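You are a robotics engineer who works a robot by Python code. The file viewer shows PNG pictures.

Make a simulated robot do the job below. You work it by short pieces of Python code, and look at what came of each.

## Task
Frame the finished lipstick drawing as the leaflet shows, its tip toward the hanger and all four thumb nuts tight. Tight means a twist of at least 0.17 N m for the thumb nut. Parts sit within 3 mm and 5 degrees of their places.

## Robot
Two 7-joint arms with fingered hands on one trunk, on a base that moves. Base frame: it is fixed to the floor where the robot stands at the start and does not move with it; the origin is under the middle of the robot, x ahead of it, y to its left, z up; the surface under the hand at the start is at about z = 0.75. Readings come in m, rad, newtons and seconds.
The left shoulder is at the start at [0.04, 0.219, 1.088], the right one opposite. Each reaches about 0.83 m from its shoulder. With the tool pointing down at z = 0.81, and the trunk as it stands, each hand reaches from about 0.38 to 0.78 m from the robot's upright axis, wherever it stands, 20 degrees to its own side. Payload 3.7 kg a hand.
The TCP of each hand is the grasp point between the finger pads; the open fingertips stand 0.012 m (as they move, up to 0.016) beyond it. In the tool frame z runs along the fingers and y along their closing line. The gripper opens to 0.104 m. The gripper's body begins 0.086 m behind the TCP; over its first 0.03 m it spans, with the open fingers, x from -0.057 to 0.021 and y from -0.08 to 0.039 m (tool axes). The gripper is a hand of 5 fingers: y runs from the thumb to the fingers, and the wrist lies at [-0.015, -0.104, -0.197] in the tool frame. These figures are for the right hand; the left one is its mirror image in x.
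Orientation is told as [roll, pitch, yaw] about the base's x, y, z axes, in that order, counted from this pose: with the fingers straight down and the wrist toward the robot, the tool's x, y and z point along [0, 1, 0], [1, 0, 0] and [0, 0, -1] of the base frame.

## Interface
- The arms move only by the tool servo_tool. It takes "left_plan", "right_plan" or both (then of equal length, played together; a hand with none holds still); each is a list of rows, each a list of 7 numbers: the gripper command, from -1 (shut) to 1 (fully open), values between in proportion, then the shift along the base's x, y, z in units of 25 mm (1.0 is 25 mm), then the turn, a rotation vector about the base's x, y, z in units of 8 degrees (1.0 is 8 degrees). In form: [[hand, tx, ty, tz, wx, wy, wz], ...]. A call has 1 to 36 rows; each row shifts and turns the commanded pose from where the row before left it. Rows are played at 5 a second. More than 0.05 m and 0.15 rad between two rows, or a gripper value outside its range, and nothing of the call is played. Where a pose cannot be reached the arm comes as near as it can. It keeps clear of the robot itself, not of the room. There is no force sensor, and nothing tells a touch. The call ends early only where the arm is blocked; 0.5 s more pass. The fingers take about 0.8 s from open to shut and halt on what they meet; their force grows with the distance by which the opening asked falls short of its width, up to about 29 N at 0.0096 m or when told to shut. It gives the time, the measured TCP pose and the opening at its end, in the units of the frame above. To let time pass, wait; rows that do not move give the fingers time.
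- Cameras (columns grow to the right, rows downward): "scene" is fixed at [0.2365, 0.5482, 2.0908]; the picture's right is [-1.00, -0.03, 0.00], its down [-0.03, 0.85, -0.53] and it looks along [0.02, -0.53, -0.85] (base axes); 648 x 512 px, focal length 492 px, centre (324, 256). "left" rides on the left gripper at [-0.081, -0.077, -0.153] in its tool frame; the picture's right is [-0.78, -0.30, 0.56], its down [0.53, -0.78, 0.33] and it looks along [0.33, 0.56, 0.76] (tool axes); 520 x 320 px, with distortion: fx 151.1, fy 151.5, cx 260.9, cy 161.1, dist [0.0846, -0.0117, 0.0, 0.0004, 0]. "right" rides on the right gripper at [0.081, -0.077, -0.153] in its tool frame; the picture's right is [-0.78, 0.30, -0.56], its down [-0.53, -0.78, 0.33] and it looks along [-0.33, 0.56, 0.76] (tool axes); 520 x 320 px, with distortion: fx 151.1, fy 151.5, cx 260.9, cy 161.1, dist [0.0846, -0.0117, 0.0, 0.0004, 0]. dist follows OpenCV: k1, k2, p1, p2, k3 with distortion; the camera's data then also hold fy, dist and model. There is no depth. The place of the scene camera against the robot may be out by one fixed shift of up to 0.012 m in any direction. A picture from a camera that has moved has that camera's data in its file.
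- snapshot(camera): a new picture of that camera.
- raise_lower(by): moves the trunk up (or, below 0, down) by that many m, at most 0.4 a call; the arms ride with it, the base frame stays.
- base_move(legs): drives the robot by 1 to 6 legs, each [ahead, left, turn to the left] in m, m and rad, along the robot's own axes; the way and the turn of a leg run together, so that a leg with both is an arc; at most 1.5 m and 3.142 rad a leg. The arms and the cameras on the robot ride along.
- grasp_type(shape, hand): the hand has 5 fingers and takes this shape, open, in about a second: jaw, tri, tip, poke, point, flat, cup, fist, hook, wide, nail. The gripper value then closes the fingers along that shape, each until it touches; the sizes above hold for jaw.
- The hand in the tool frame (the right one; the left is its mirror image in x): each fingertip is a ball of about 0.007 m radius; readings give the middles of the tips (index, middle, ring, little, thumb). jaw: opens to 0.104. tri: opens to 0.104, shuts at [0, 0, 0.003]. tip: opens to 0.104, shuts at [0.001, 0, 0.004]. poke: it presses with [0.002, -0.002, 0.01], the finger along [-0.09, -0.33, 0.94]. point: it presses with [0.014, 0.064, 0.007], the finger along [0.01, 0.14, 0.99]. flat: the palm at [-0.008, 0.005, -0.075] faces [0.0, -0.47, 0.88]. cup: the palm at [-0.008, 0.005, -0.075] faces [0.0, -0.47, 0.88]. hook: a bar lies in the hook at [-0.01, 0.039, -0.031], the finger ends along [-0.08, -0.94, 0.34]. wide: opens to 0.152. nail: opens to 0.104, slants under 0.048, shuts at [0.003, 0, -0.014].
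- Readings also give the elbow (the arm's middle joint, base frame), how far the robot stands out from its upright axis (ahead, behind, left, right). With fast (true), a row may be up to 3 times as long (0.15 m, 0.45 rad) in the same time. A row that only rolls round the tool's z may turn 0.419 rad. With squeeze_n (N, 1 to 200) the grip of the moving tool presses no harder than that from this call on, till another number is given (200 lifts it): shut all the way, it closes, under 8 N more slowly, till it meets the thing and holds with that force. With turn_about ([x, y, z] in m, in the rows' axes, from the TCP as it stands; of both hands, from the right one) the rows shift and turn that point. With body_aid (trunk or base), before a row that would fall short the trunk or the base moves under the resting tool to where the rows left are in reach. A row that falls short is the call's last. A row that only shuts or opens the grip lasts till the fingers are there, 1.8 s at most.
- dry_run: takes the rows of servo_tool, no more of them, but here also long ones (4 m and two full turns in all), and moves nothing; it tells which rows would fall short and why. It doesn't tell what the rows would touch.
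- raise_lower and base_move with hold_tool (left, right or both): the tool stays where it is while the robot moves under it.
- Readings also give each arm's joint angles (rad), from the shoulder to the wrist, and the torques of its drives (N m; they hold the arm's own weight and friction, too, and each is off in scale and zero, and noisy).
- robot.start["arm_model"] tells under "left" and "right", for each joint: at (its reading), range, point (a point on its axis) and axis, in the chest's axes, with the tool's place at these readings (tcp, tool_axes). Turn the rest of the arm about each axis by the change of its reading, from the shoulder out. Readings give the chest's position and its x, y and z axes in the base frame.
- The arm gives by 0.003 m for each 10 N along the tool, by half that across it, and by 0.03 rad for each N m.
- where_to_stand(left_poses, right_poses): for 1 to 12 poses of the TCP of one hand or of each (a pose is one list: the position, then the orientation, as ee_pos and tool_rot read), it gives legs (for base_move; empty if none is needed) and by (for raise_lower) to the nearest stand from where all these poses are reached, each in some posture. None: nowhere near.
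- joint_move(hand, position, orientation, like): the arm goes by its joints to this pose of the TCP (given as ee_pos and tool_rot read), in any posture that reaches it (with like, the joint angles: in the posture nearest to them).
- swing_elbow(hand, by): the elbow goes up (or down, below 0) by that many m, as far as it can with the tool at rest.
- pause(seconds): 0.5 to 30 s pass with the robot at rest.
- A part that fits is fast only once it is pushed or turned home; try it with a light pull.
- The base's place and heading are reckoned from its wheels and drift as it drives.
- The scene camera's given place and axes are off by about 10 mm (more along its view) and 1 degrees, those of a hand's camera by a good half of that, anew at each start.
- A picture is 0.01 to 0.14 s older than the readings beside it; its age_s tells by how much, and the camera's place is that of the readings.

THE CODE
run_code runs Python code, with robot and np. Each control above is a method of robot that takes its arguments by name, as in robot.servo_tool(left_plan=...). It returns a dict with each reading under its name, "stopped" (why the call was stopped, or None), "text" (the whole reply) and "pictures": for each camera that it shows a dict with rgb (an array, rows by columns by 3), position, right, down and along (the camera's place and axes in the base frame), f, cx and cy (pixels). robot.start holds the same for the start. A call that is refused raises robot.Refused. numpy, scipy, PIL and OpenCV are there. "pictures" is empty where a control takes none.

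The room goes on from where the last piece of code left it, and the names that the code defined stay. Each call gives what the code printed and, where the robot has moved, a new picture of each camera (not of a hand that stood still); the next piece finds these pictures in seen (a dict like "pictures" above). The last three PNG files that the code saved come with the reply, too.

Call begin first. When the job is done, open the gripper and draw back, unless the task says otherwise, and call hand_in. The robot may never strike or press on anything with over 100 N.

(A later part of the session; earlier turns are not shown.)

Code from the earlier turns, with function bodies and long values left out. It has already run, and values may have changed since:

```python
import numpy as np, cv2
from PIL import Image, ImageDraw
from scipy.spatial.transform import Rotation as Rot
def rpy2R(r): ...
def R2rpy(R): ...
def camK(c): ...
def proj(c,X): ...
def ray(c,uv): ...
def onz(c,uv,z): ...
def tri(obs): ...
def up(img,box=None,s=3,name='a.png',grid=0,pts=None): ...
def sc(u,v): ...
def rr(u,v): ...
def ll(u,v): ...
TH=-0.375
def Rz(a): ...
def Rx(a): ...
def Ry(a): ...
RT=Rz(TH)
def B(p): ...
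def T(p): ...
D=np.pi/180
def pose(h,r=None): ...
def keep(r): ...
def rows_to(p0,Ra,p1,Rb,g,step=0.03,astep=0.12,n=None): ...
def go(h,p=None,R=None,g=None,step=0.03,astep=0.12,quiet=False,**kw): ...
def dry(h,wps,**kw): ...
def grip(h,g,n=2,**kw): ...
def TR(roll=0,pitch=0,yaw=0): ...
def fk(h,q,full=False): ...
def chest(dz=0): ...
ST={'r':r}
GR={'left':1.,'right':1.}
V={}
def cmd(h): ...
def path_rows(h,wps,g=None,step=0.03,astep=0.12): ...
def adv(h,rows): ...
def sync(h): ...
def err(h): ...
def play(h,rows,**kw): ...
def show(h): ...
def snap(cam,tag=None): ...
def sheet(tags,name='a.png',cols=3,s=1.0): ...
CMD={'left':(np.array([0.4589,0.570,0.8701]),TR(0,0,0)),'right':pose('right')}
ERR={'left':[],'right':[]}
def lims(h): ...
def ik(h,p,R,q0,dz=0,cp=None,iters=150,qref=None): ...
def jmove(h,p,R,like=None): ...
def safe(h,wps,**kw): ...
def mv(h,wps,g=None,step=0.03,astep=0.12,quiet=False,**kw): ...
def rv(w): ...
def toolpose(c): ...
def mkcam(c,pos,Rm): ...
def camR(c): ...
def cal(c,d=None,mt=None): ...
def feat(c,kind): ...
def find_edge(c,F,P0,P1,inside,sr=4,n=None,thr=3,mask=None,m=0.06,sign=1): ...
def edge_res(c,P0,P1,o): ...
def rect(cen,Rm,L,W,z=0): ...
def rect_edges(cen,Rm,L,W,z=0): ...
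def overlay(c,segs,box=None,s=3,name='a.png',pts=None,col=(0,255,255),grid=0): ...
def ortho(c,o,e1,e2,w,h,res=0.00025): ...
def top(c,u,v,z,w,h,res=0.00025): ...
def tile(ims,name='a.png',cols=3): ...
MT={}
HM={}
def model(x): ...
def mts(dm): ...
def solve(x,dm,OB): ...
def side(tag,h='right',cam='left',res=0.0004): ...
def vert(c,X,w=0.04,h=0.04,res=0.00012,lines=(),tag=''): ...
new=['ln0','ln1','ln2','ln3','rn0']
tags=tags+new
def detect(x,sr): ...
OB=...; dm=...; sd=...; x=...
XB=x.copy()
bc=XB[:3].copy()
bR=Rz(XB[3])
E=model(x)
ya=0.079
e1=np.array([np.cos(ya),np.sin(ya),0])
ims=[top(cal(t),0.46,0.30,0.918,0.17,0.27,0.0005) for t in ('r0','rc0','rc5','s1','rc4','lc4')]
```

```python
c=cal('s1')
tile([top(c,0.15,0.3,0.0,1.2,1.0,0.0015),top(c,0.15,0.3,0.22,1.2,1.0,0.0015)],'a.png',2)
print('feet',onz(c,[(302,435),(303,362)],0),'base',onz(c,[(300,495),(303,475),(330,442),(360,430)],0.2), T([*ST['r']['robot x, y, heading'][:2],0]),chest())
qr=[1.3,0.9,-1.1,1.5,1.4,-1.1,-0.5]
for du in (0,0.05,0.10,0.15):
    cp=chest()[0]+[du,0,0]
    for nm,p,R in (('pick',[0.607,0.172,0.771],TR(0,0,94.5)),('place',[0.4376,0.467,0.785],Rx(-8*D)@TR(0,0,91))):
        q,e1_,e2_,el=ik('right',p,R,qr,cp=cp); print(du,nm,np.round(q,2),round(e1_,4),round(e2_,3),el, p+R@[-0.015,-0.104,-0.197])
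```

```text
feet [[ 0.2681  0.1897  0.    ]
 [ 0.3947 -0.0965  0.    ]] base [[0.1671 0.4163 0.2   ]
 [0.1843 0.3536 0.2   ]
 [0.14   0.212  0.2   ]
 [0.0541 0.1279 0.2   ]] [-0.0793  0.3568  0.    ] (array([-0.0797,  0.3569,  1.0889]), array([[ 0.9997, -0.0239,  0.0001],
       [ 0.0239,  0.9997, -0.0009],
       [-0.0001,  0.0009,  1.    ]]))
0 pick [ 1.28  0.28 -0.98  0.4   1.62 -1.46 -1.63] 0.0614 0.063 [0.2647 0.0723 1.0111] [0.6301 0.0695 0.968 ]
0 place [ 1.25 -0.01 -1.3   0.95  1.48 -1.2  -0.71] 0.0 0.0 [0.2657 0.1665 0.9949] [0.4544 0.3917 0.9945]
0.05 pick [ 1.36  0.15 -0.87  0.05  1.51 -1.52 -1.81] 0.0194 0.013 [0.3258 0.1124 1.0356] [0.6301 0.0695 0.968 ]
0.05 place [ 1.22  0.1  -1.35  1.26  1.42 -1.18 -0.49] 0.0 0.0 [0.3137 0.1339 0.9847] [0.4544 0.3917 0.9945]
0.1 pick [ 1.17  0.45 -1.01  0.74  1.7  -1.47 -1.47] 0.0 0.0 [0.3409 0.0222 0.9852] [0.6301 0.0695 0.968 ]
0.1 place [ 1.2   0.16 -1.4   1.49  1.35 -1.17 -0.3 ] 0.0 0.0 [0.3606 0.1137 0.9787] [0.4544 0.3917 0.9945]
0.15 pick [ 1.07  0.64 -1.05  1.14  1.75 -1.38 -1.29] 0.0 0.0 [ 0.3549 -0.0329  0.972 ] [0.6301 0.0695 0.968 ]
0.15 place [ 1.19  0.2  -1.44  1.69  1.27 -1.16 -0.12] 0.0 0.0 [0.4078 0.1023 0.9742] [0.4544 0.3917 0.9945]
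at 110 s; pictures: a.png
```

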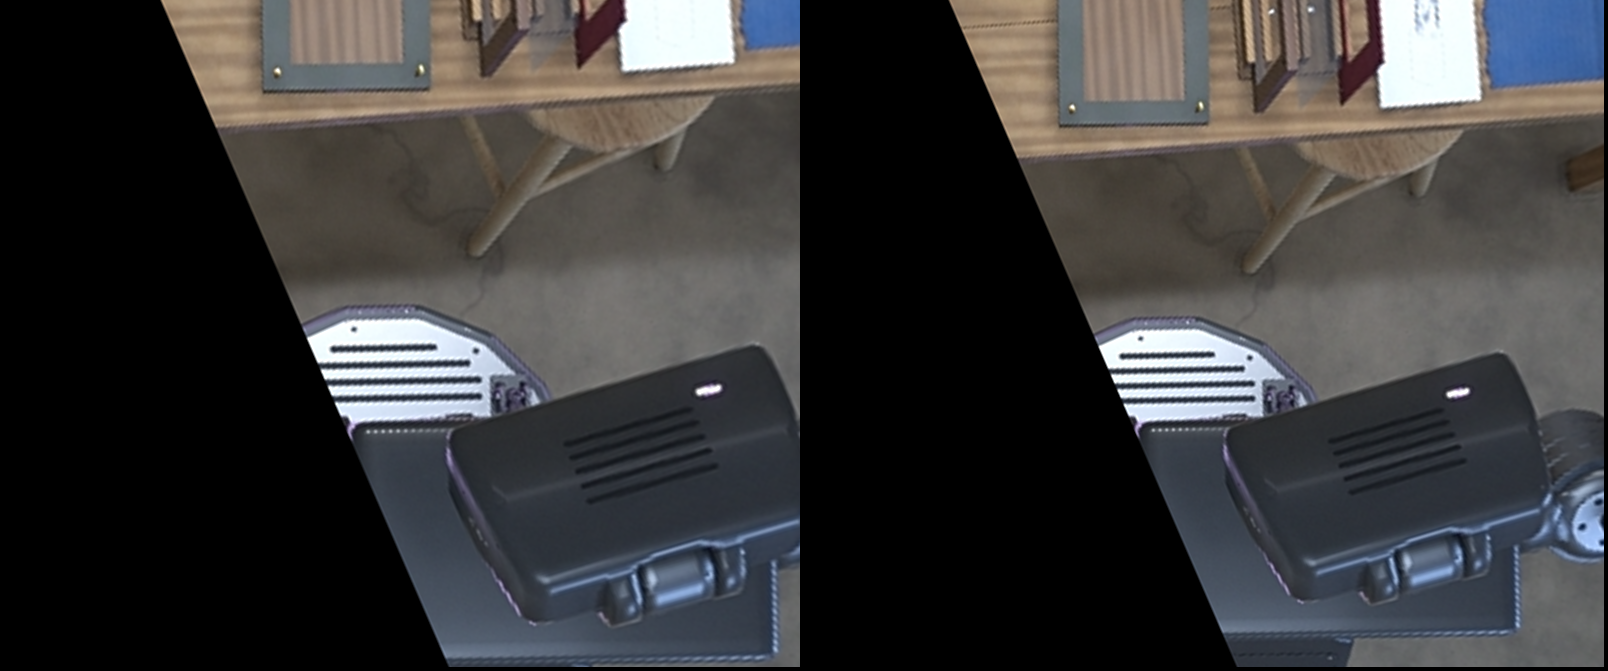

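```python
lib6=r'''
def Tp(p): return T(np.array(p,float)-OFF)
def Bp(p): return B(p)+OFF
def pose(h,r=None):
    r=r or ST['r']
    return Tp(r[h+'_ee_pos']), RT.T@rpy2R(r[h+'_tool_rot'])
def chest(dz=0):
    r=ST['r']; return Tp(r['chest position'])+[0,0,dz], RT.T@np.array(r['chest axes']).T
def elbow(h): return Tp(ST['r'][h+'_elbow'])
def snap(cam,tag=None):
    r=robot.snapshot(camera=cam); c=dict(r['pictures'][cam]); c['cam']=cam
    if cam!='scene':
        c['tp'],c['tR']=pose(cam); c['cp'],c['cR']=cmd(cam); c['q']=ST['r'][cam+'_joint angles']; c['tips']=np.array(ST['r'][cam+'_fingertips'])
    c['position']=Tp(c['position'])
    for k in ('right','down','along'): c[k]=T(c[k])
    if tag: V[tag]=c
    return c
def jmove(h,p,R,like=None):
    kw={} if like is None else {'like':[float(x) for x in like]}
    r=keep(robot.joint_move(hand=h,position=Bp(p).tolist(),orientation=R2rpy(RT@R).tolist(),**kw))
    CMD[h]=(np.array(p,float),R); ERR[h]=[err(h)]; show(h); return r
def recenter(h,n=12):
    e=np.mean(ERR[h][-n:],0); p,R=cmd(h); CMD[h]=(p+e[:3]/1000,rv(e[3:]*D)@R); ERR[h]=[x-e for x in ERR[h][-n:]]; return e
def reframe(dp,dyaw,about):
    """true = about + Rz(dyaw)(old-about) + dp"""
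    global RT,TH,OFF
    Q=Rz(dyaw); about=np.array(about,float); t=about-Q@about+np.array(dp)
    TH=TH-dyaw; RT=Rz(TH); OFF=OFF-RT@t
    for h in CMD: CMD[h]=(Q@CMD[h][0]+t,Q@CMD[h][1])
    return Q,t
def board_edges(cen=None,Rb=None,inner=True,outer=True):
    cen=bc if cen is None else cen; Rb=bR if Rb is None else Rb; E=[]
    if outer: E+=[('bo','grey',*e) for e in rect_edges(cen,Rb,XB[4],XB[5])]
    if inner: E+=[('bi','grey',e[0],e[1],-e[2]) for e in rect_edges(cen,Rb,XB[6],XB[7])]
    return E
THR={'grey':3,'white':15,'red':4,'dark':4,'lum':2,'redc':4}
def collect(c,E,sr,n=20,mask=None,sil=True):
    F={}; ob=[]
    for j,(nm,kind,P0,P1,ins) in enumerate(E):
        if sil and nm in('bo',) and np.dot(c['position']-P0,ins)<-0.01 and c['position'][2]>0.89: continue
        k=kind.lstrip('~')
        if k not in F: F[k]=feat(c,k)
        o=find_edge(c,F[k],P0,P1,ins,sr=sr,n=n,thr=THR[k],mask=mask,sign=0 if kind[0]=='~' else 1)
        if len(o)>=3: ob.append((j,o))
    return ob
def fitgen(views,modelf,z0,sig,srs=(6,3,2),masks=None,n=20,verbose=True):
    """views(z)-> list of cameras; modelf(z)-> edges; prior sig about z0"""
    z=np.array(z0,float); z0=z.copy(); sig=np.array(sig,float)
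    for sr in srs:
        cs=views(z); E=modelf(z)
        OB=[collect(c,E,sr,n,(masks[i] if masks else HM[c['cam']])) for i,c in enumerate(cs)]
        def res(zz):
            cs=views(zz); E=modelf(zz); out=[np.zeros(0)]
            for c,ob in zip(cs,OB): out+=[edge_res(c,E[j][2],E[j][3],o) for j,o in ob]
            return np.concatenate(out)
        for it in range(10):
            r0=res(z); J=np.array([(res(z+1e-6*np.eye(len(z))[k])-r0)/1e-6 for k in range(len(z))]).T
            s=max(0.3,sr/3*0.6**it); w=1/(1+(r0/s)**2/2)/0.35**2
            H=J.T@(w[:,None]*J)+np.diag(1/sig**2)
            z=z-np.linalg.solve(H,J.T@(w*r0)+(z-z0)/sig**2)
    r0=res(z); sd=np.sqrt(np.diag(np.linalg.inv(H)))
    if verbose: print('  fit n',len(r0),'inl %.2f'%np.mean(np.abs(r0)<0.7),'med %.2f'%np.median(np.abs(r0)),'sd',np.round(sd*1000,1))
    FIT['OB']=OB; FIT['r']=r0
    return z
def locate(tag,E=None,sig=(0.002,0.005),srs=(5,3,2),verbose=True,mask=None):
    """tool pose of a picture from the board's edges"""
    E=E or board_edges()
    z=fitgen(lambda z:[cal(tag,z)],lambda z:E,np.zeros(6),[sig[0]]*3+[sig[1]]*3,srs,verbose=verbose,masks=None if mask is None else [mask])
    V[tag]['d']=z
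    if verbose: print('  ',tag,'d mm',np.round(z[:3]*1000,1),'deg',np.round(z[3:]/D,2))
    return cal(tag)
'''
open('lib6.py','w').write(lib6); OFF=np.zeros(3); FIT={}; exec(lib6)
mv('right',[([0.35,0.02,0.98],TR(0,-45,0)),([0.40,0.03,1.08],TR(0,0,0))],g=1)
mv('left',[([0.36,0.58,0.97],TR(0,-45,0)),([0.36,0.62,1.05],TR(0,0,0))],g=1)
print(elbow('left'),elbow('right'))
keep(robot.base_move(legs=[[0,0,0.45]])); print(ST['r']['robot x, y, heading'],chest())
sync('left'); sync('right'); show('left'); show('right')
```

```text
Traceback (most recent call last):
  File "code25", line 75, in <module>
    mv('right',[([0.35,0.02,0.98],TR(0,-45,0)),([0.40,0.03,1.08],TR(0,0,0))],g=1)
    ~~^^^^^^^^^^^^^^^^^^^^^^^^^^^^^^^^^^^^^^^^^^^^^^^^^^^^^^^^^^^^^^^^^^^^^^^^^^^
RuntimeError: right hand would fall short: row 6 (row 6: joint 4 at its end (1 is at the shoulder); short by 0.017 m and 0.035 rad; another posture of the arm reaches the last pose; with body_aid the robot looks for a place from which the rows are in reach)
right fingertips at the last pose, as now bent (base frame): [[0.394, -0.117, 1.076], [0.389, -0.133, 1.076], [0.383, -0.148, 1.079], [0.38, -0.164, 1.092], [0.373, -0.115, 1.077]]
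at 110 s; pictures: scene
```

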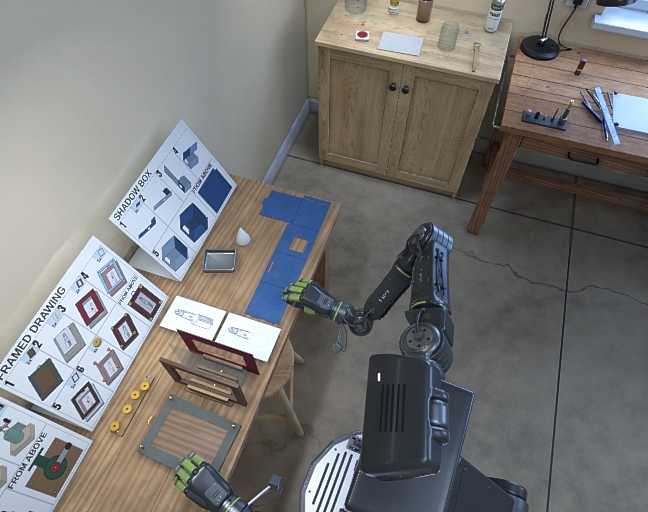

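```python
mv('right',[([0.42,0.02,0.90],TR(0,-45,0)),([0.46,0.03,0.98],TR(0,-15,0)),([0.44,0.03,1.08],TR(0,0,0))],g=-0.9)
mv('left',[([0.42,0.58,0.93],TR(0,-45,0)),([0.44,0.60,1.0],TR(0,-15,0)),([0.40,0.62,1.05],TR(0,0,0))],g=-0.9)
print(elbow('left'),elbow('right'))
keep(robot.base_move(legs=[[0,0,0.45]])); print(ST['r']['robot x, y, heading'],chest())
sync('left'); sync('right'); show('left'); show('right')
```

```text
right p [0.4427 0.027  1.0784] rpy [ 0.  -0.1  0.2] err [ 2.7 -3.  -1.6  0.  -0.1  0.2] open 0.0054 q [ 2.08  1.12 -1.62  1.69  1.48 -1.41  0.6 ] t 113.6
left p [0.3994 0.6186 1.0502] rpy [0.2 0.3 0.2] err [-0.6 -1.4  0.2  0.2  0.3  0.2] open 0.0052 q [ 1.23  0.72 -0.49  1.94  0.99 -2.01  0.67] t 117.3
[0.1876 0.7852 1.0218] [ 0.1067 -0.1351  1.1617]
[0.0557, 0.3593, 0.1] (array([-0.0785,  0.3574,  1.0893]), array([[ 0.892 , -0.452 ,  0.0018],
       [ 0.452 ,  0.892 ,  0.0001],
       [-0.0016,  0.0007,  1.    ]]))
left p [0.241  0.7988 1.0502] rpy [ 0.3  0.1 25.6] err [0. 0. 0. 0. 0. 0.] open 0.0052 q [ 1.22  0.72 -0.49  1.94  0.99 -2.01  0.67] t 119.2
right p [0.5342 0.2842 1.0789] rpy [-0.1 -0.2 25.7] err [0. 0. 0. 0. 0. 0.] open 0.0054 q [ 2.08  1.12 -1.62  1.7   1.48 -1.41  0.6 ] t 119.2
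at 119 s; pictures: scene, right, left
```

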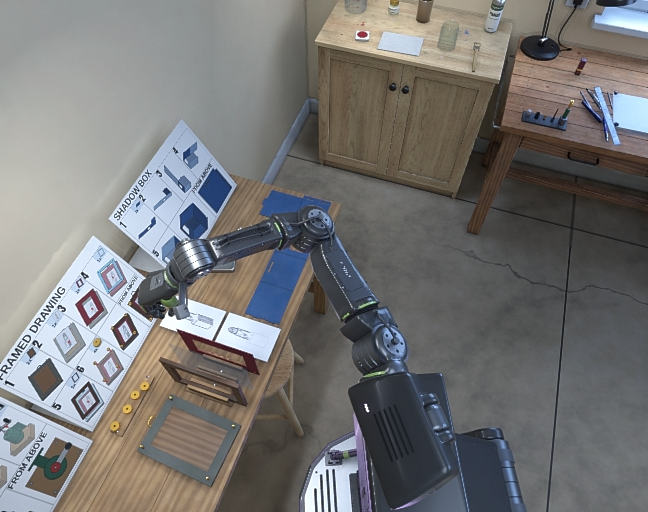

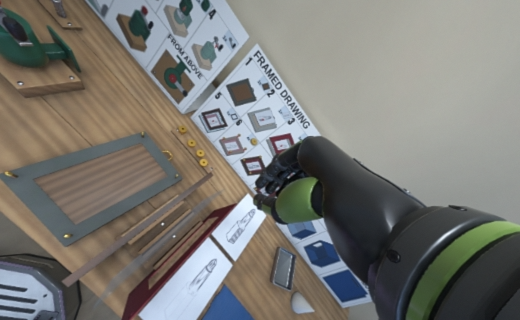

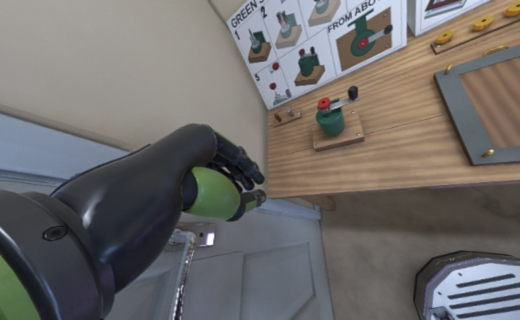

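```python
snap('left','l2'); snap('scene','s2')
tg=[]
for i,(p,R) in enumerate([([0.50,0.36,1.02],TR(0,10,40)),([0.46,0.42,1.0],TR(0,0,60)),([0.46,0.40,1.02],TR(0,0,90)),([0.50,0.30,1.0],TR(0,0,75))]):
    mv('right',[(p,R)]); snap('right','rd%d'%i); tg.append('rd%d'%i)
print('recenter',recenter('right'))
for t in tg: V[t]['cp'],V[t]['cR']=V[t]['tp'],V[t]['tR']
def se2(tg,srs=(9,5,3,2),E=None):
    out=[]
    for t in tg:
        c0=cal(t,np.zeros(6))
        def views(z):
            p,R=c0['tool']; Q=Rz(z[2]); p2=Q@(p-bc)+bc+[z[0],z[1],z[3]]
            return [cal(t,np.r_[p2-p,z[4],z[5],z[2]])]
        z=fitgen(views,lambda z:E or board_edges(),np.zeros(6),[.02,.02,.04,.001,.0025,.0025],srs); out.append(z); print(t,np.round(z*1000,1))
    return np.array(out)
Z=se2(tg+['l2'])
c=cal('l2'); print('table left end',onz(c,[(267,110),(267,196)],0.752),'door foot',onz(c,[(322,222),(332,315)],0.0), elbow('left'))
sheet(tg,cols=2)
```

```text
right p [0.4992 0.3598 1.0205] rpy [ 0.   9.8 40.1] err [-0.8 -0.2  0.5  0.1 -0.2  0.1] open 0.0054 q [ 1.94  0.95 -1.61  1.66  1.59 -1.39  0.5 ] t 120.5
right p [0.4597 0.4219 1.0012] rpy [-0.1 -0.2 60. ] err [-0.3  1.9  1.2  0.1 -0.2  0. ] open 0.0054 q [ 1.86  0.96 -1.58  1.83  1.58 -1.12  0.33] t 121.8
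right p [0.4592 0.4003 1.0209] rpy [-0.2 -0.1 90. ] err [-0.8  0.3  0.9  0.1 -0.2  0. ] open 0.0054 q [ 1.8   0.96 -1.47  1.61  1.98 -1.25 -0.43] t 123.9
right p [0.4984 0.3016 1.0006] rpy [ 0.1 -0.2 74.8] err [-1.6  1.6  0.6  0.3  0.1 -0.2] open 0.0054 q [ 1.78  1.2  -1.48  1.65  1.91 -1.24 -0.38] t 125.2
recenter [-0.8851  0.9122  0.8     0.145  -0.1367 -0.0018]
  fit n 159 inl 0.92 med 0.20 sd [0.7 0.6 1.7 0.4 2.3 2.4]
rd0 [-0.   0.9  3.   1.8  1.7  1.6]
  fit n 159 inl 0.93 med 0.16 sd [0.6 0.6 1.6 0.4 2.4 2.3]
rd1 [ 0.6 -1.3  3.7  1.6 -0.1 -1.1]
  fit n 140 inl 0.96 med 0.17 sd [0.6 0.7 2.5 0.5 2.3 2.4]
rd2 [0.8 0.5 4.7 0.6 0.9 0.7]
  fit n 138 inl 0.94 med 0.13 sd [0.6 0.6 2.4 0.5 2.1 2.3]
rd3 [ 0.7 -0.9  2.7  2.6  4.   1.4]
  fit n 46 inl 1.00 med 0.09 sd [0.8 0.8 2.1 0.9 2.3 2. ]
l2 [-1.6  2.9  1.3  0.5 -0.7 -1.3]
table left end [[0.6436 0.9991 0.752 ]
 [0.2779 0.9707 0.752 ]] door foot [[ 0.2207  0.9827  0.    ]
 [-0.2454  0.9718  0.    ]] [-0.0267  0.8572  1.0249]
at 125 s; pictures: scene, right, a.png
```

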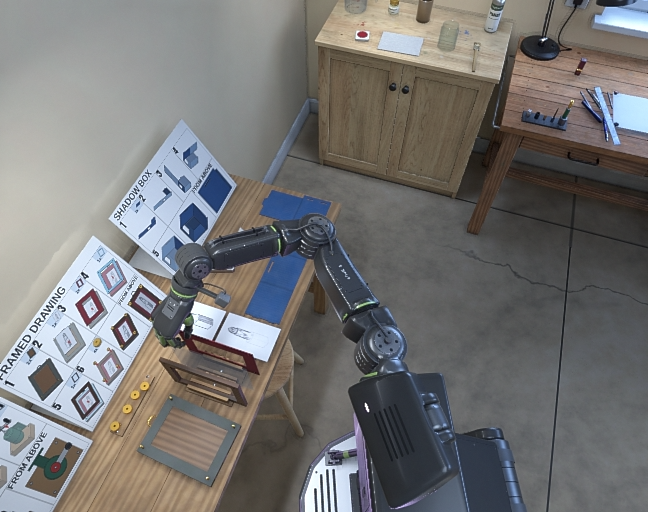

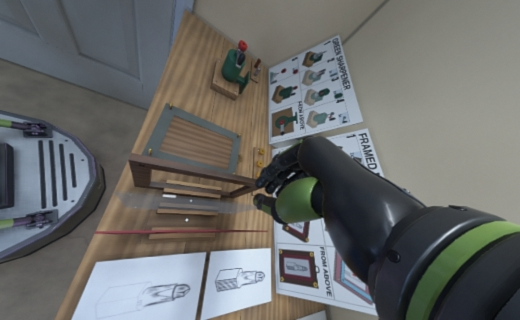

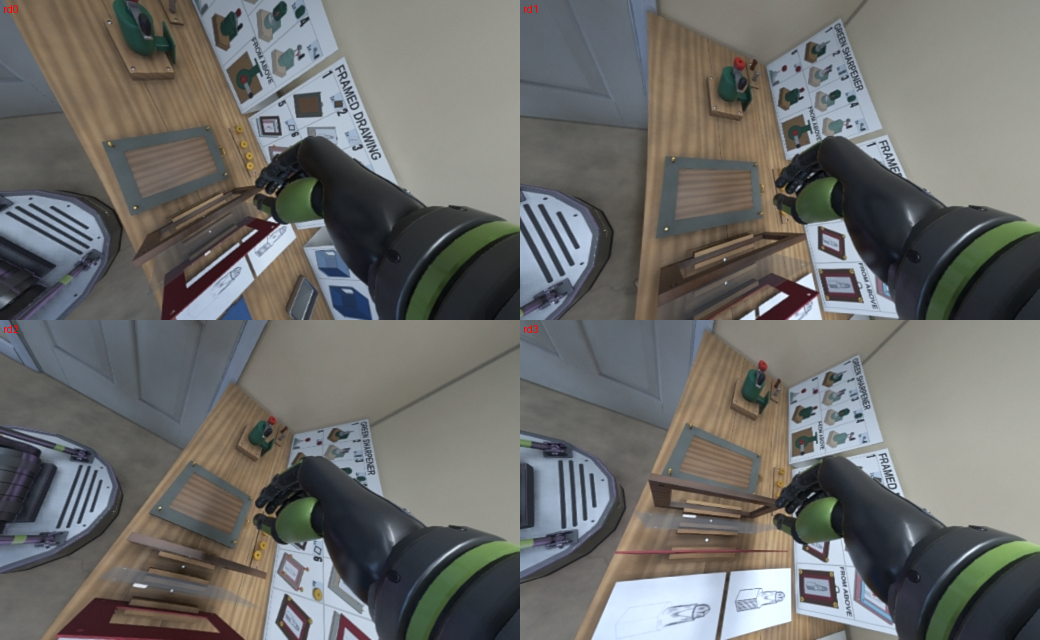

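```python
reframe([0.0005,-0.0002,0],0.0033,bc)
d=ray(c,[(205,235),(183,238),(178,290)]); print([c['position']+dd*(0.975-c['position'][1])/dd[1] for dd in d])
mv('left',[([0.27,0.66,1.0],Rz(-10*D)@TR(0,-20,0)),([0.28,0.62,0.93],Rz(-25*D)@TR(0,-45,0))]); print(elbow('left'))
keep(robot.grasp_type(shape='wide',hand='right')); GR['right']=0.65
card=XB[8:11].copy(); Rc=Rz(XB[11]); Rg=Rc@TR(0,0,90); pg=card+Rc@[-0.005,0,0.0005]
print(dry('right',[([0.58,0.17,0.99],Rg),(pg+[0,0,0.12],Rg),(pg,Rg)]))
```

```text
[array([0.1687, 0.975 , 0.9702]), array([0.1663, 0.975 , 1.0155]), array([0.0919, 0.975 , 1.0005])]
left p [0.2813 0.6219 0.9286] rpy [ -0.4 -44.9 -24.5] err [ 1.3  1.9 -1.4 -0.2  0.2  0.2] open 0.0052 q [ 0.37  0.86 -0.49  2.26  1.07 -0.52 -0.04] t 127.9
[-0.1647  0.8211  0.8965]
every row is in reach
right fingertips at the last pose, as now bent (base frame): [[0.644, 0.016, 0.783], [0.661, 0.012, 0.782], [0.677, 0.006, 0.785], [0.693, -0.008, 0.802], [0.603, -0.141, 0.784]]
at 129 s; pictures: scene, right, left
```

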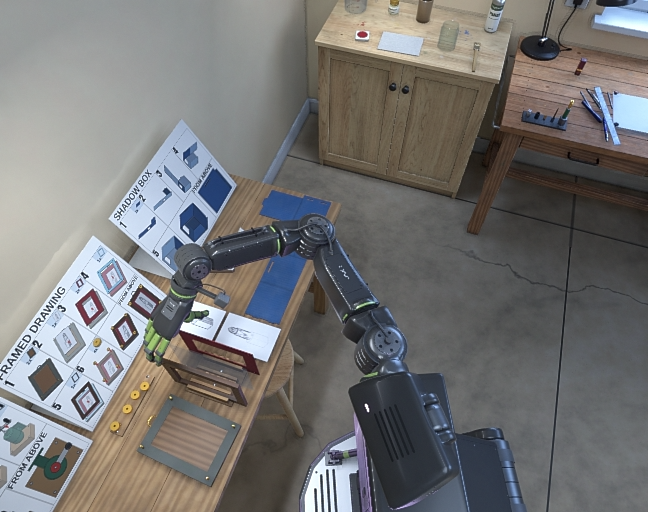

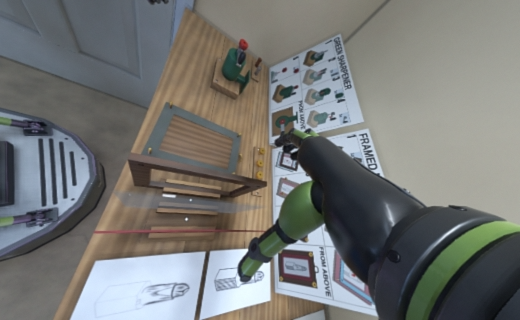

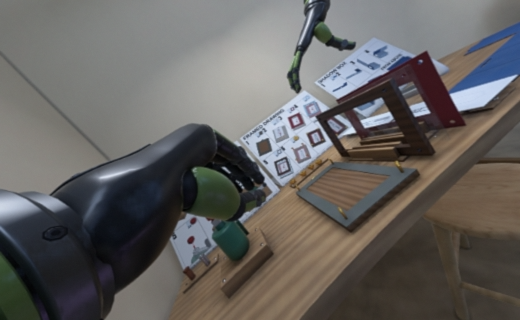

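```python
def card_edges(cen,R): return [('card','white',*e) for e in rect_edges(cen,R,XB[16],XB[17])]
def tipmask(c,rad=0.012):
    m=HM[c['cam']].copy().astype(np.uint8); p,R=c['tool']
    return m>0
def fit_flat(tag,cen,R,edgef,sig=(0.005,0.005,0.002,0.01,0.01,0.03),srs=(6,3,2),mask=None):
    cs=[cal(t) for t in ([tag] if isinstance(tag,str) else tag)]
    z=fitgen(lambda z:cs,lambda z:edgef(cen+z[:3],rv(z[3:])@R),np.zeros(6),sig,srs,masks=None if mask is None else [mask]*len(cs))
    return cen+z[:3],rv(z[3:])@R
def eul(R): return np.round(Rot.from_matrix(R).as_euler('xyz')/D,2)
mv('right',[([0.58,0.17,1.0],Rg),(pg+[0,0,0.20],Rg),(pg+[0,0,0.10],Rg)],g=0.62); snap('right','k0')
c0,R0_=fit_flat('k0',card,Rc,card_edges); print(c0,eul(R0_))
mv('right',[(pg+[0,0,0.04],Rg)],step=0.02); snap('right','k1'); print(np.array(ST['r']['right_fingertips'])*1000,elbow('right'))
c1,R1_=fit_flat('k1',card,Rc,card_edges); print(c1,eul(R1_),card,eul(Rc))
overlay(cal('k1'),[e[2:4] for e in card_edges(c1,R1_)],(100,80,380,320),4,'a.png')
```

```text
right p [0.611  0.169  0.8735] rpy [ 0.1 -0.1 94.5] err [ 3.9 -3.1  2.6  0.1  0.1 -0. ] open 0.1237 q [ 1.48  1.   -1.46  0.72  2.16 -1.5  -1.5 ] t 131.7
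  fit n 53 inl 1.00 med 0.02 sd [0.1 0.2 0.9 9.3 7.3 2.8]
[0.612  0.1733 0.7715] [0.1  0.03 4.72]
right p [0.6095 0.1703 0.8136] rpy [ 0.1 -0.1 94.6] err [ 2.4 -1.8  2.7  0.1  0.1  0. ] open 0.1237 q [ 1.34  0.97 -1.42  0.66  2.17 -1.42 -1.58] t 133.4
[[  6.   67.8  -2.6]
 [-10.7  68.5  -1.6]
 [-28.9  68.9  -5.5]
 [-42.3  65.9 -25. ]
 [  0.3 -69.   -3.6]] [0.3409 0.042  1.0526]
  fit n 45 inl 1.00 med 0.02 sd [0.1 0.2 0.8 9.2 6.9 2.4]
[0.6124 0.1735 0.7699] [-0.09  0.18  4.78] [0.6121 0.1725 0.7704] [0.   0.   4.53]
at 133 s; pictures: scene, right, a.png
```

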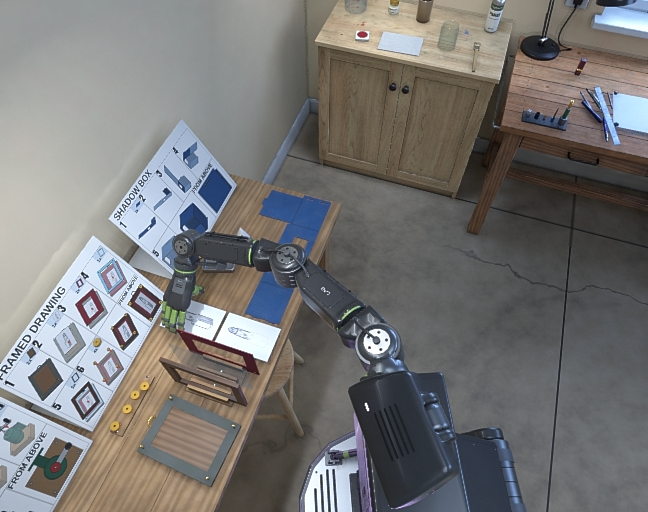

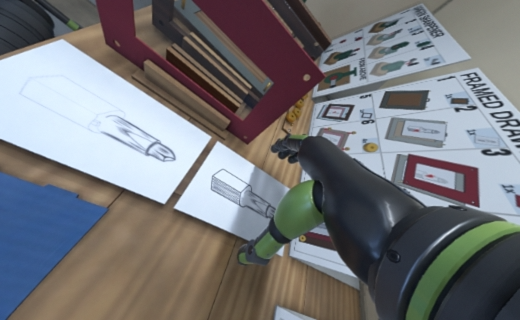

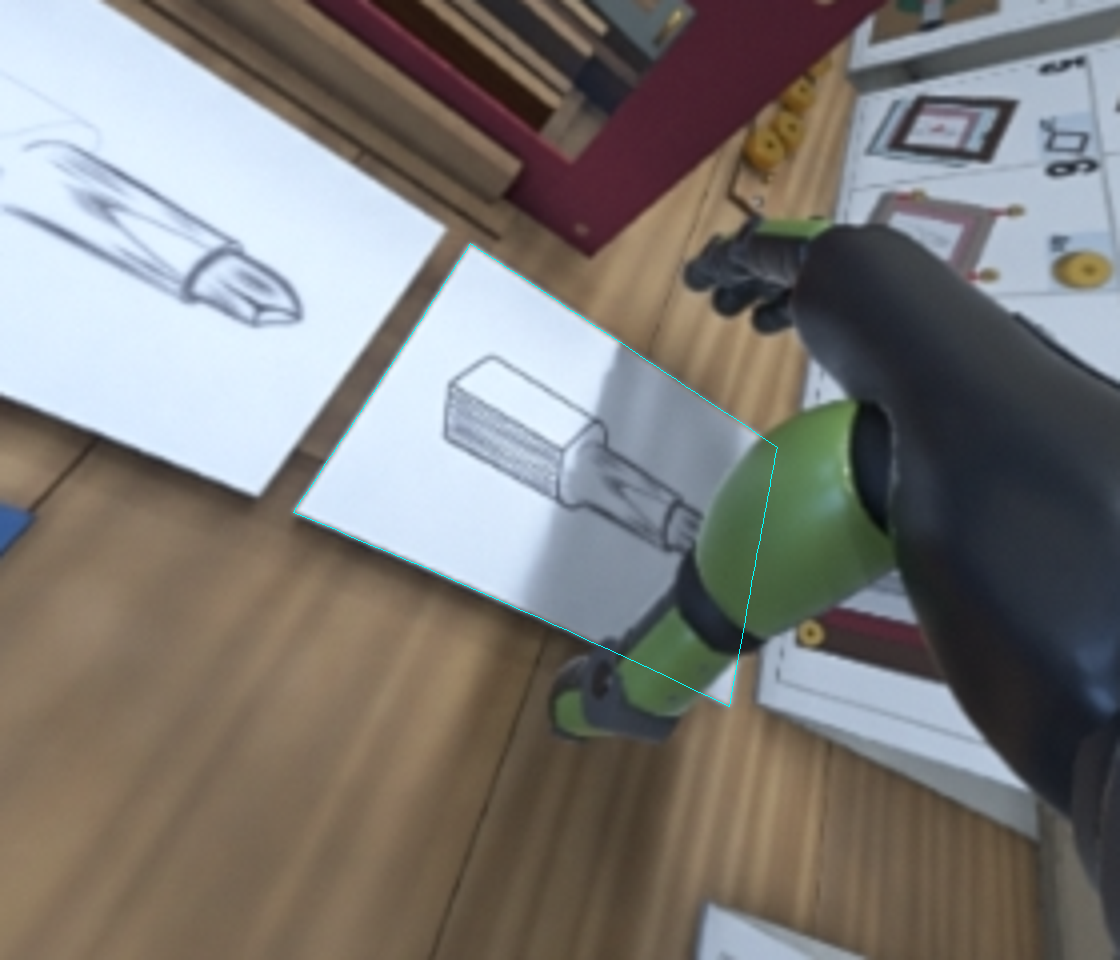

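```python
def rel(h,tag,p,R=None,**kw):
    """move so that the tool, as located in picture tag, gets to p (and R)"""
    p0,R0t=cal(tag)['tool']; pc,Rcm=V[tag]['cp'],V[tag]['cR']
    return mv(h,[(pc+(np.array(p)-p0),Rcm if R is None else R@R0t.T@Rcm)],**kw)
card,Rc=np.array([0.6123,0.1734,0.7702]),Rz(4.72*D)
rel('right','k1',card+Rc@[-0.005,0,0.0],Rc@TR(0,0,90),step=0.012); snap('right','k2')
c2,R2_=fit_flat('k2',card,Rc,card_edges); p,R=cal('k2')['tool']; print(R.T@(c2-p),eul(R2_))
grip('right',0.48,2,squeeze_n=5); snap('right','k3')
grip('right',0.27,4,squeeze_n=5); snap('right','k4'); print(np.array(ST['r']['right_fingertips'])*1000)
c2,R2_=fit_flat('k4',card,Rc,card_edges); p,R=cal('k4')['tool']; print(R.T@(c2-p),c2,eul(R2_))
tile([up(V[t]['rgb'],(170,110,330,290),3.2,None) for t in ('k2','k3','k4')],'a.png',3)
```

```text
right p [0.6078 0.1734 0.7705] rpy [ 0.1 -0.1 94.5] err [ 1.7 -0.5  1.6  0.1  0.1 -0.2] open 0.1237 q [ 1.25  0.92 -1.39  0.58  2.19 -1.38 -1.66] t 134.6
  fit n 41 inl 1.00 med 0.03 sd [0.1 0.1 0.3 7.8 5.3 1.7]
[-0.0049 -0.0013  0.0004] [-0.16 -0.01  4.82]
right p [0.6084 0.1726 0.7719] rpy [ 0.1 -0.1 94.6] err [ 2.2 -1.3  3.   0.1  0.1 -0.2] open 0.1141 q [ 1.25  0.92 -1.39  0.58  2.19 -1.38 -1.66] t 135.6
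right p [0.6085 0.1716 0.7719] rpy [ 0.1  0.1 94.6] err [ 2.4 -2.3  3.  -0.   0.1 -0.2] open 0.1037 q [ 1.25  0.92 -1.39  0.58  2.19 -1.38 -1.66] t 137.3
[[  6.   57.8   2.8]
 [-10.9  57.7   4. ]
 [-28.2  55.5   0.2]
 [-44.   52.4 -16.9]
 [ -0.2 -60.    1.7]]
  fit n 41 inl 1.00 med 0.03 sd [0.1 0.1 0.3 7.8 5.4 1.7]
[-0.0045 -0.0006  0.0009] [0.6118 0.1725 0.7695] [-0.12  0.02  4.67]
at 137 s; pictures: scene, right, a.png
```

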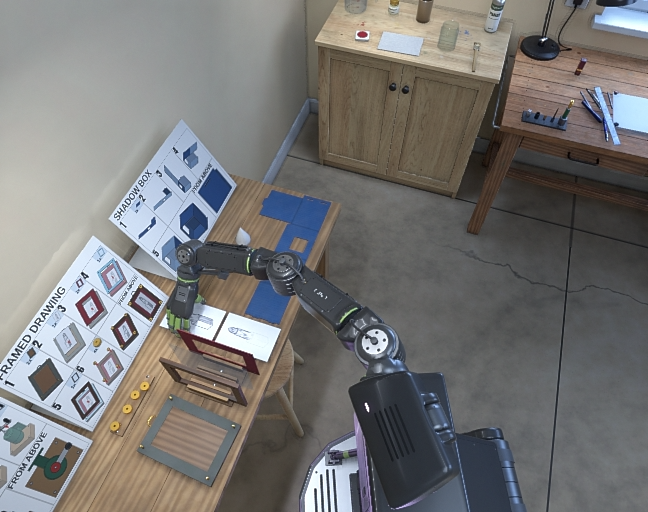

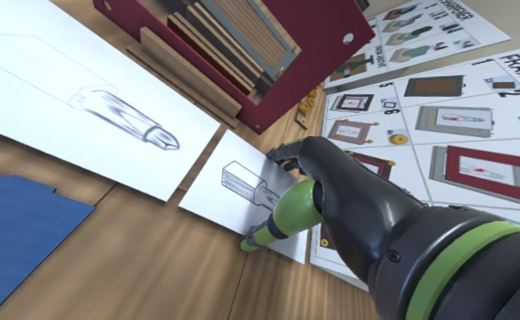

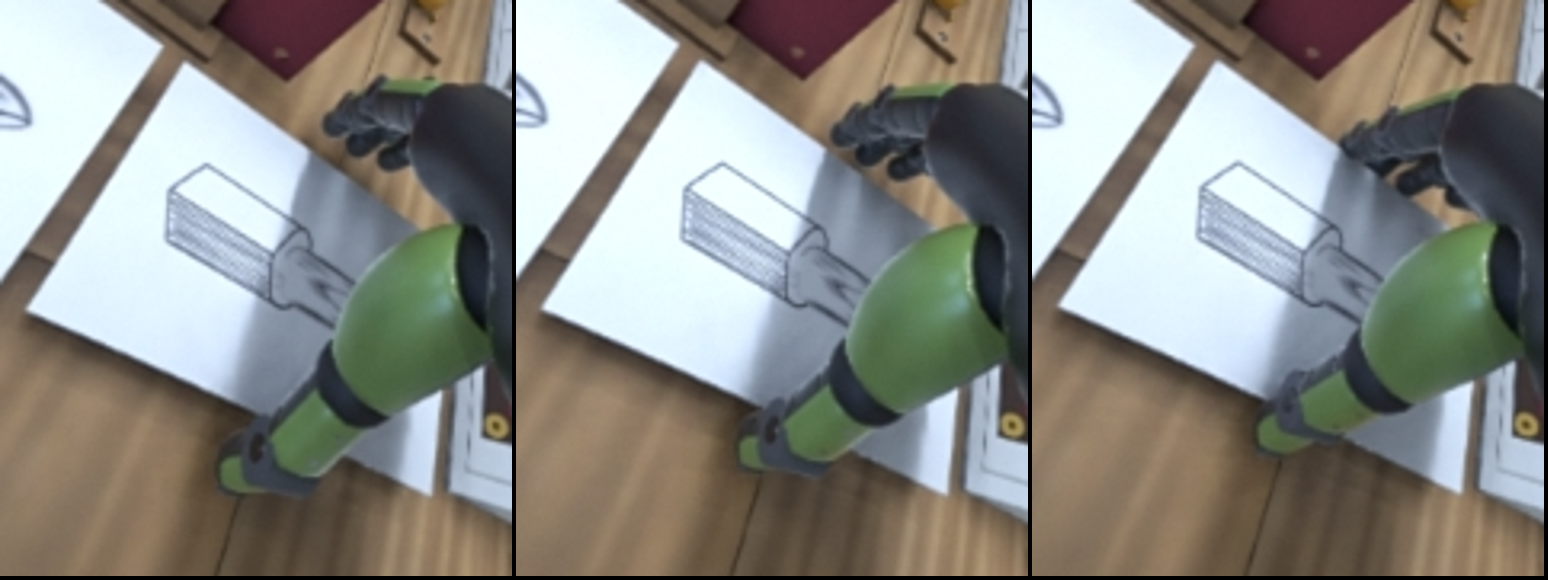

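```python
def inhand(tag,tp,tR,edgef,**kw):
    p,R=cal(tag)['tool']; cc,RR=fit_flat(tag,p+R@tp,R@tR,edgef,**kw)
    return R.T@(cc-p),R.T@RR,cc,RR
p,R=cal('k4')['tool']; hp,hR=R.T@(c2-p),R.T@R2_
p,R=cmd('right'); mv('right',[(p+[0,0,0.02],R)],step=0.005); snap('right','k5')
hp,hR,cc,RR=inhand('k5',hp,hR,card_edges,sig=(0.005,0.005,0.003,0.05,0.05,0.03)); print(hp,cc,eul(RR))
overlay(cal('k5'),[e[2:4] for e in card_edges(cc,RR)],(150,100,350,300),4,'a.png')
```

```text
right p [0.6059 0.1733 0.7908] rpy [ 0.1 -0.1 94.6] err [-0.2 -0.5  1.9  0.1  0.1 -0.2] open 0.0983 q [ 1.28  0.96 -1.39  0.66  2.17 -1.39 -1.61] t 138.7
  fit n 39 inl 1.00 med 0.02 sd [ 0.2  0.2  0.5 12.8  8.1  1.9]
[-0.0043  0.0004  0.0025] [0.6103 0.1744 0.7873] [0.07 4.56 4.64]
at 139 s; pictures: scene, right, a.png
```

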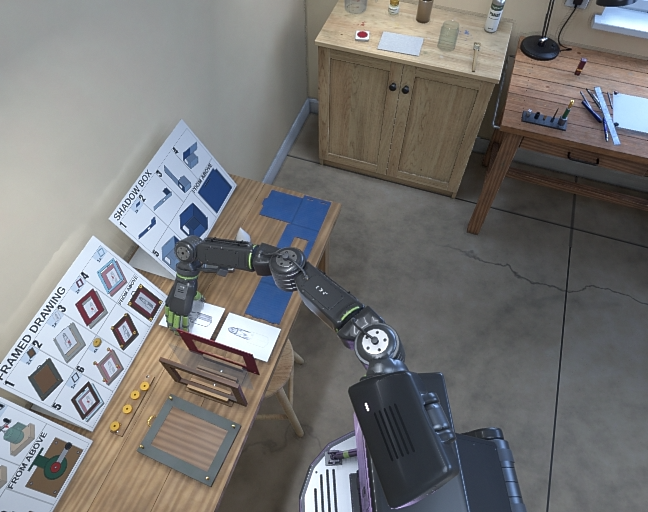

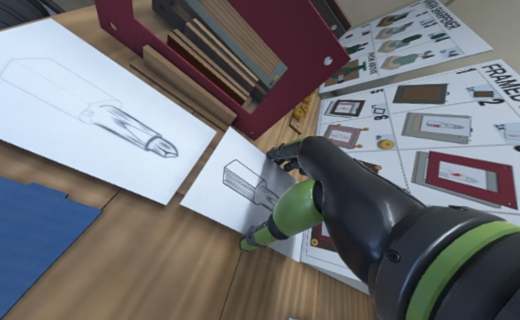

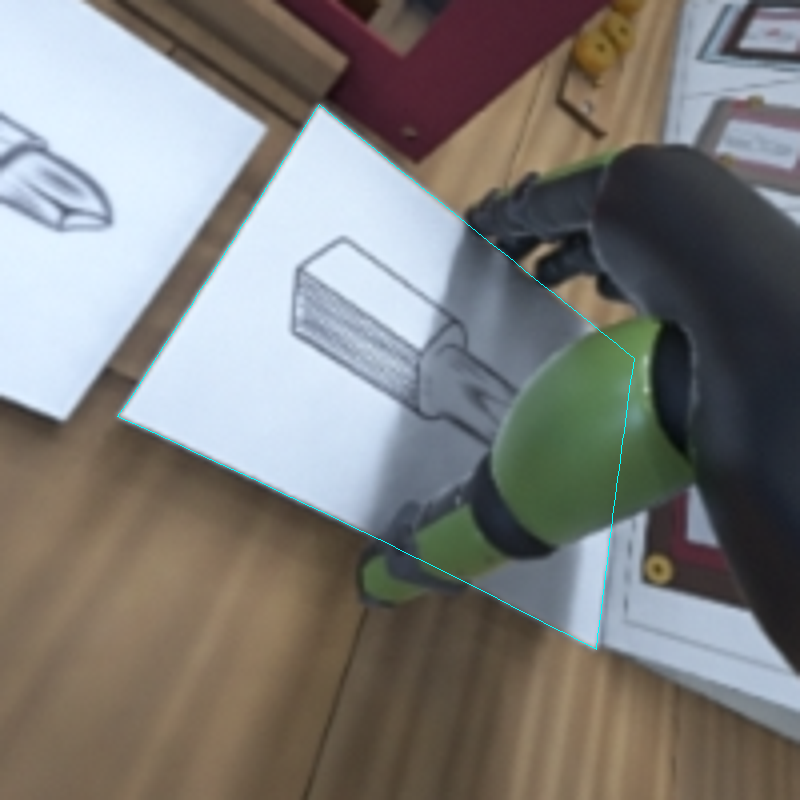

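```python
print(np.array(ST['r']['right_fingertips'])*1000)
for i in range(2):
    keep(robot.pause(seconds=1.5)); snap('right','k6')
    hp,hR,cc,RR=inhand('k6',hp,hR,card_edges,sig=(0.005,0.005,0.003,0.05,0.05,0.03)); print(hp,cc,eul(RR),ST['r']['right_opening'])
    print(np.round(np.array(ST['r']['right_fingertips'])*1000,1).tolist())
up(V['k6']['rgb'],(230,120,330,270),8,'a.png')
```

```text
[[  5.6  58.3   3.6]
 [-10.9  57.7   4. ]
 [-27.1  54.8   0.4]
 [-44.   52.4 -16.9]
 [  0.9 -58.6   1.9]]
  fit n 33 inl 1.00 med 0.03 sd [ 0.5  0.3  2.7 17.5 22.5  2.3]
[-0.0012 -0.0056  0.0046] [0.6076 0.1681 0.7852] [2.91 6.9  7.03] 0.0968
[[6.1, 55.3, 3.8], [-10.9, 55.6, 3.9], [-27.5, 55.7, 0.7], [-43.2, 55.0, -17.9], [-0.6, -55.6, 3.4]]
  fit n 33 inl 1.00 med 0.03 sd [ 0.5  0.3  2.7 17.6 22.5  2.8]
[-0.0012 -0.0056  0.0047] [0.6076 0.1681 0.7851] [3.03 6.83 7.04] 0.0968
[[6.1, 55.3, 3.8], [-10.9, 55.6, 3.9], [-27.5, 55.7, 0.7], [-43.2, 55.0, -17.9], [-0.6, -55.6, 3.4]]
at 142 s; pictures: scene, a.png
```

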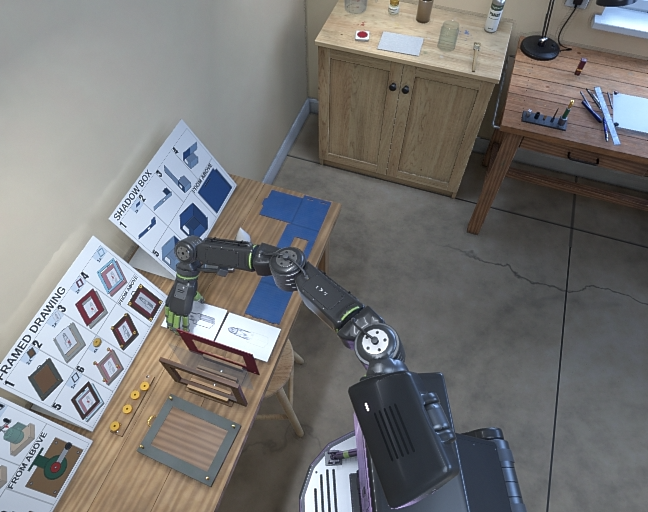

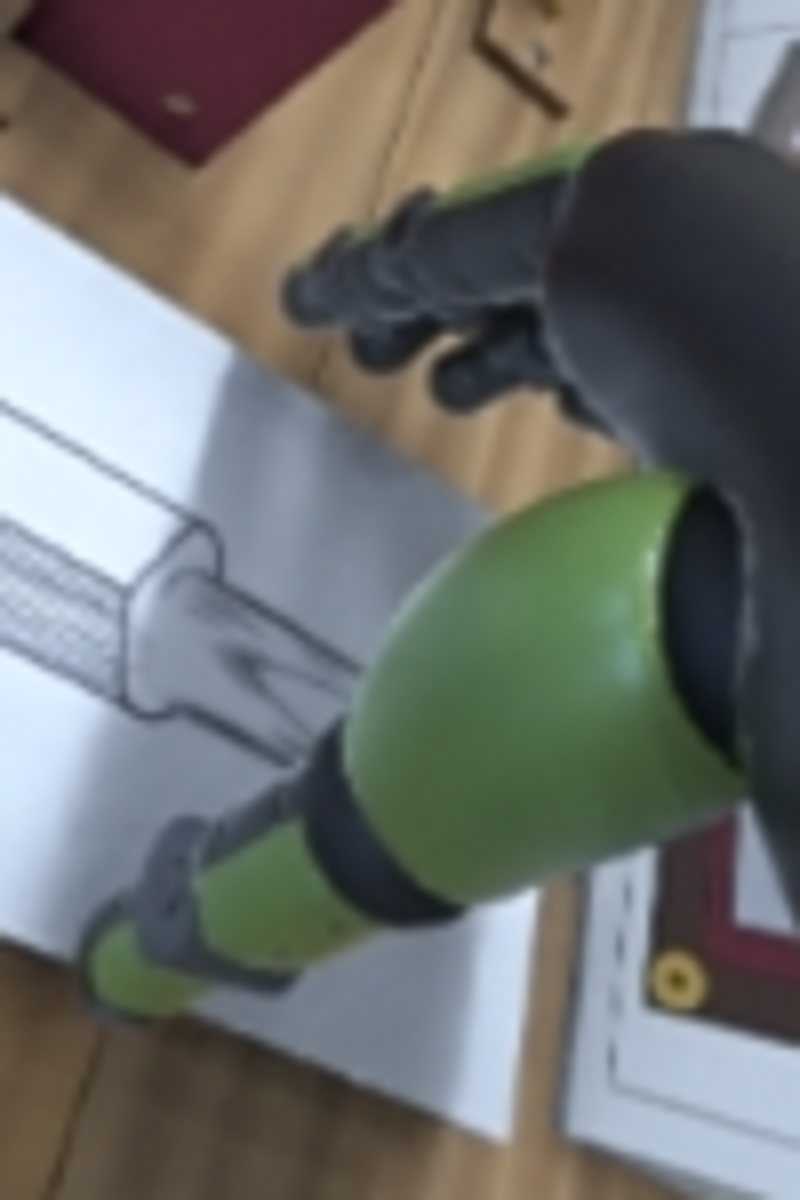

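```python
grip('right',0.65,2)
p,R=cmd('right'); mv('right',[(p+[0,0,0.05],R)],step=0.015); snap('right','k7')
c1,R1_=fit_flat('k7',card,Rc,card_edges,sig=(0.01,0.01,0.002,0.01,0.01,0.06),srs=(9,5,3,2)); print(c1,eul(R1_))
c2,R2_=fit_flat('k7',XB[12:15],Rz(XB[15]),card_edges); print(c2,eul(R2_),XB[12:15])
overlay(cal('k7'),[e[2:4] for e in card_edges(c1,R1_)],(100,80,380,320),4,'a.png')
tile([Image.open('a.png')],'a.png')
ims=[]
for t in ('wide0.45','jaw1'):
    c=cal(t); p=np.array([0.38,0.34,1.08]); R=TR(0,0,0)
    for yy in (0.058,-0.058):
        ims.append(ortho(c,p+R@[0.003,yy,-0.012],-R[:,1],-R[:,2],0.05,0.06,0.00012))
tile(ims,'b.png',4)
```

```text
right p [0.6058 0.1733 0.7907] rpy [ 0.1 -0.1 94.6] err [-0.3 -0.6  1.8  0.1  0.1 -0.2] open 0.1199 q [ 1.28  0.96 -1.39  0.66  2.17 -1.39 -1.61] t 142.9
right p [0.6053 0.1733 0.8408] rpy [ 0.1 -0.1 94.6] err [-0.9 -0.6  1.9  0.1  0.1 -0.2] open 0.1199 q [ 1.39  1.   -1.42  0.74  2.15 -1.44 -1.52] t 144.1
  fit n 50 inl 1.00 med 0.04 sd [0.1 0.2 0.8 9.4 6.9 2.7]
[0.6088 0.1699 0.7703] [-0.02  0.22  6.47]
  fit n 68 inl 1.00 med 0.03 sd [0.1 0.1 0.4 4.5 4.  1.5]
[0.4377 0.1583 0.7703] [-0.02 -0.24  4.74] [0.4381 0.1586 0.7712]
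at 144 s; pictures: scene, right, a.png, b.png
```

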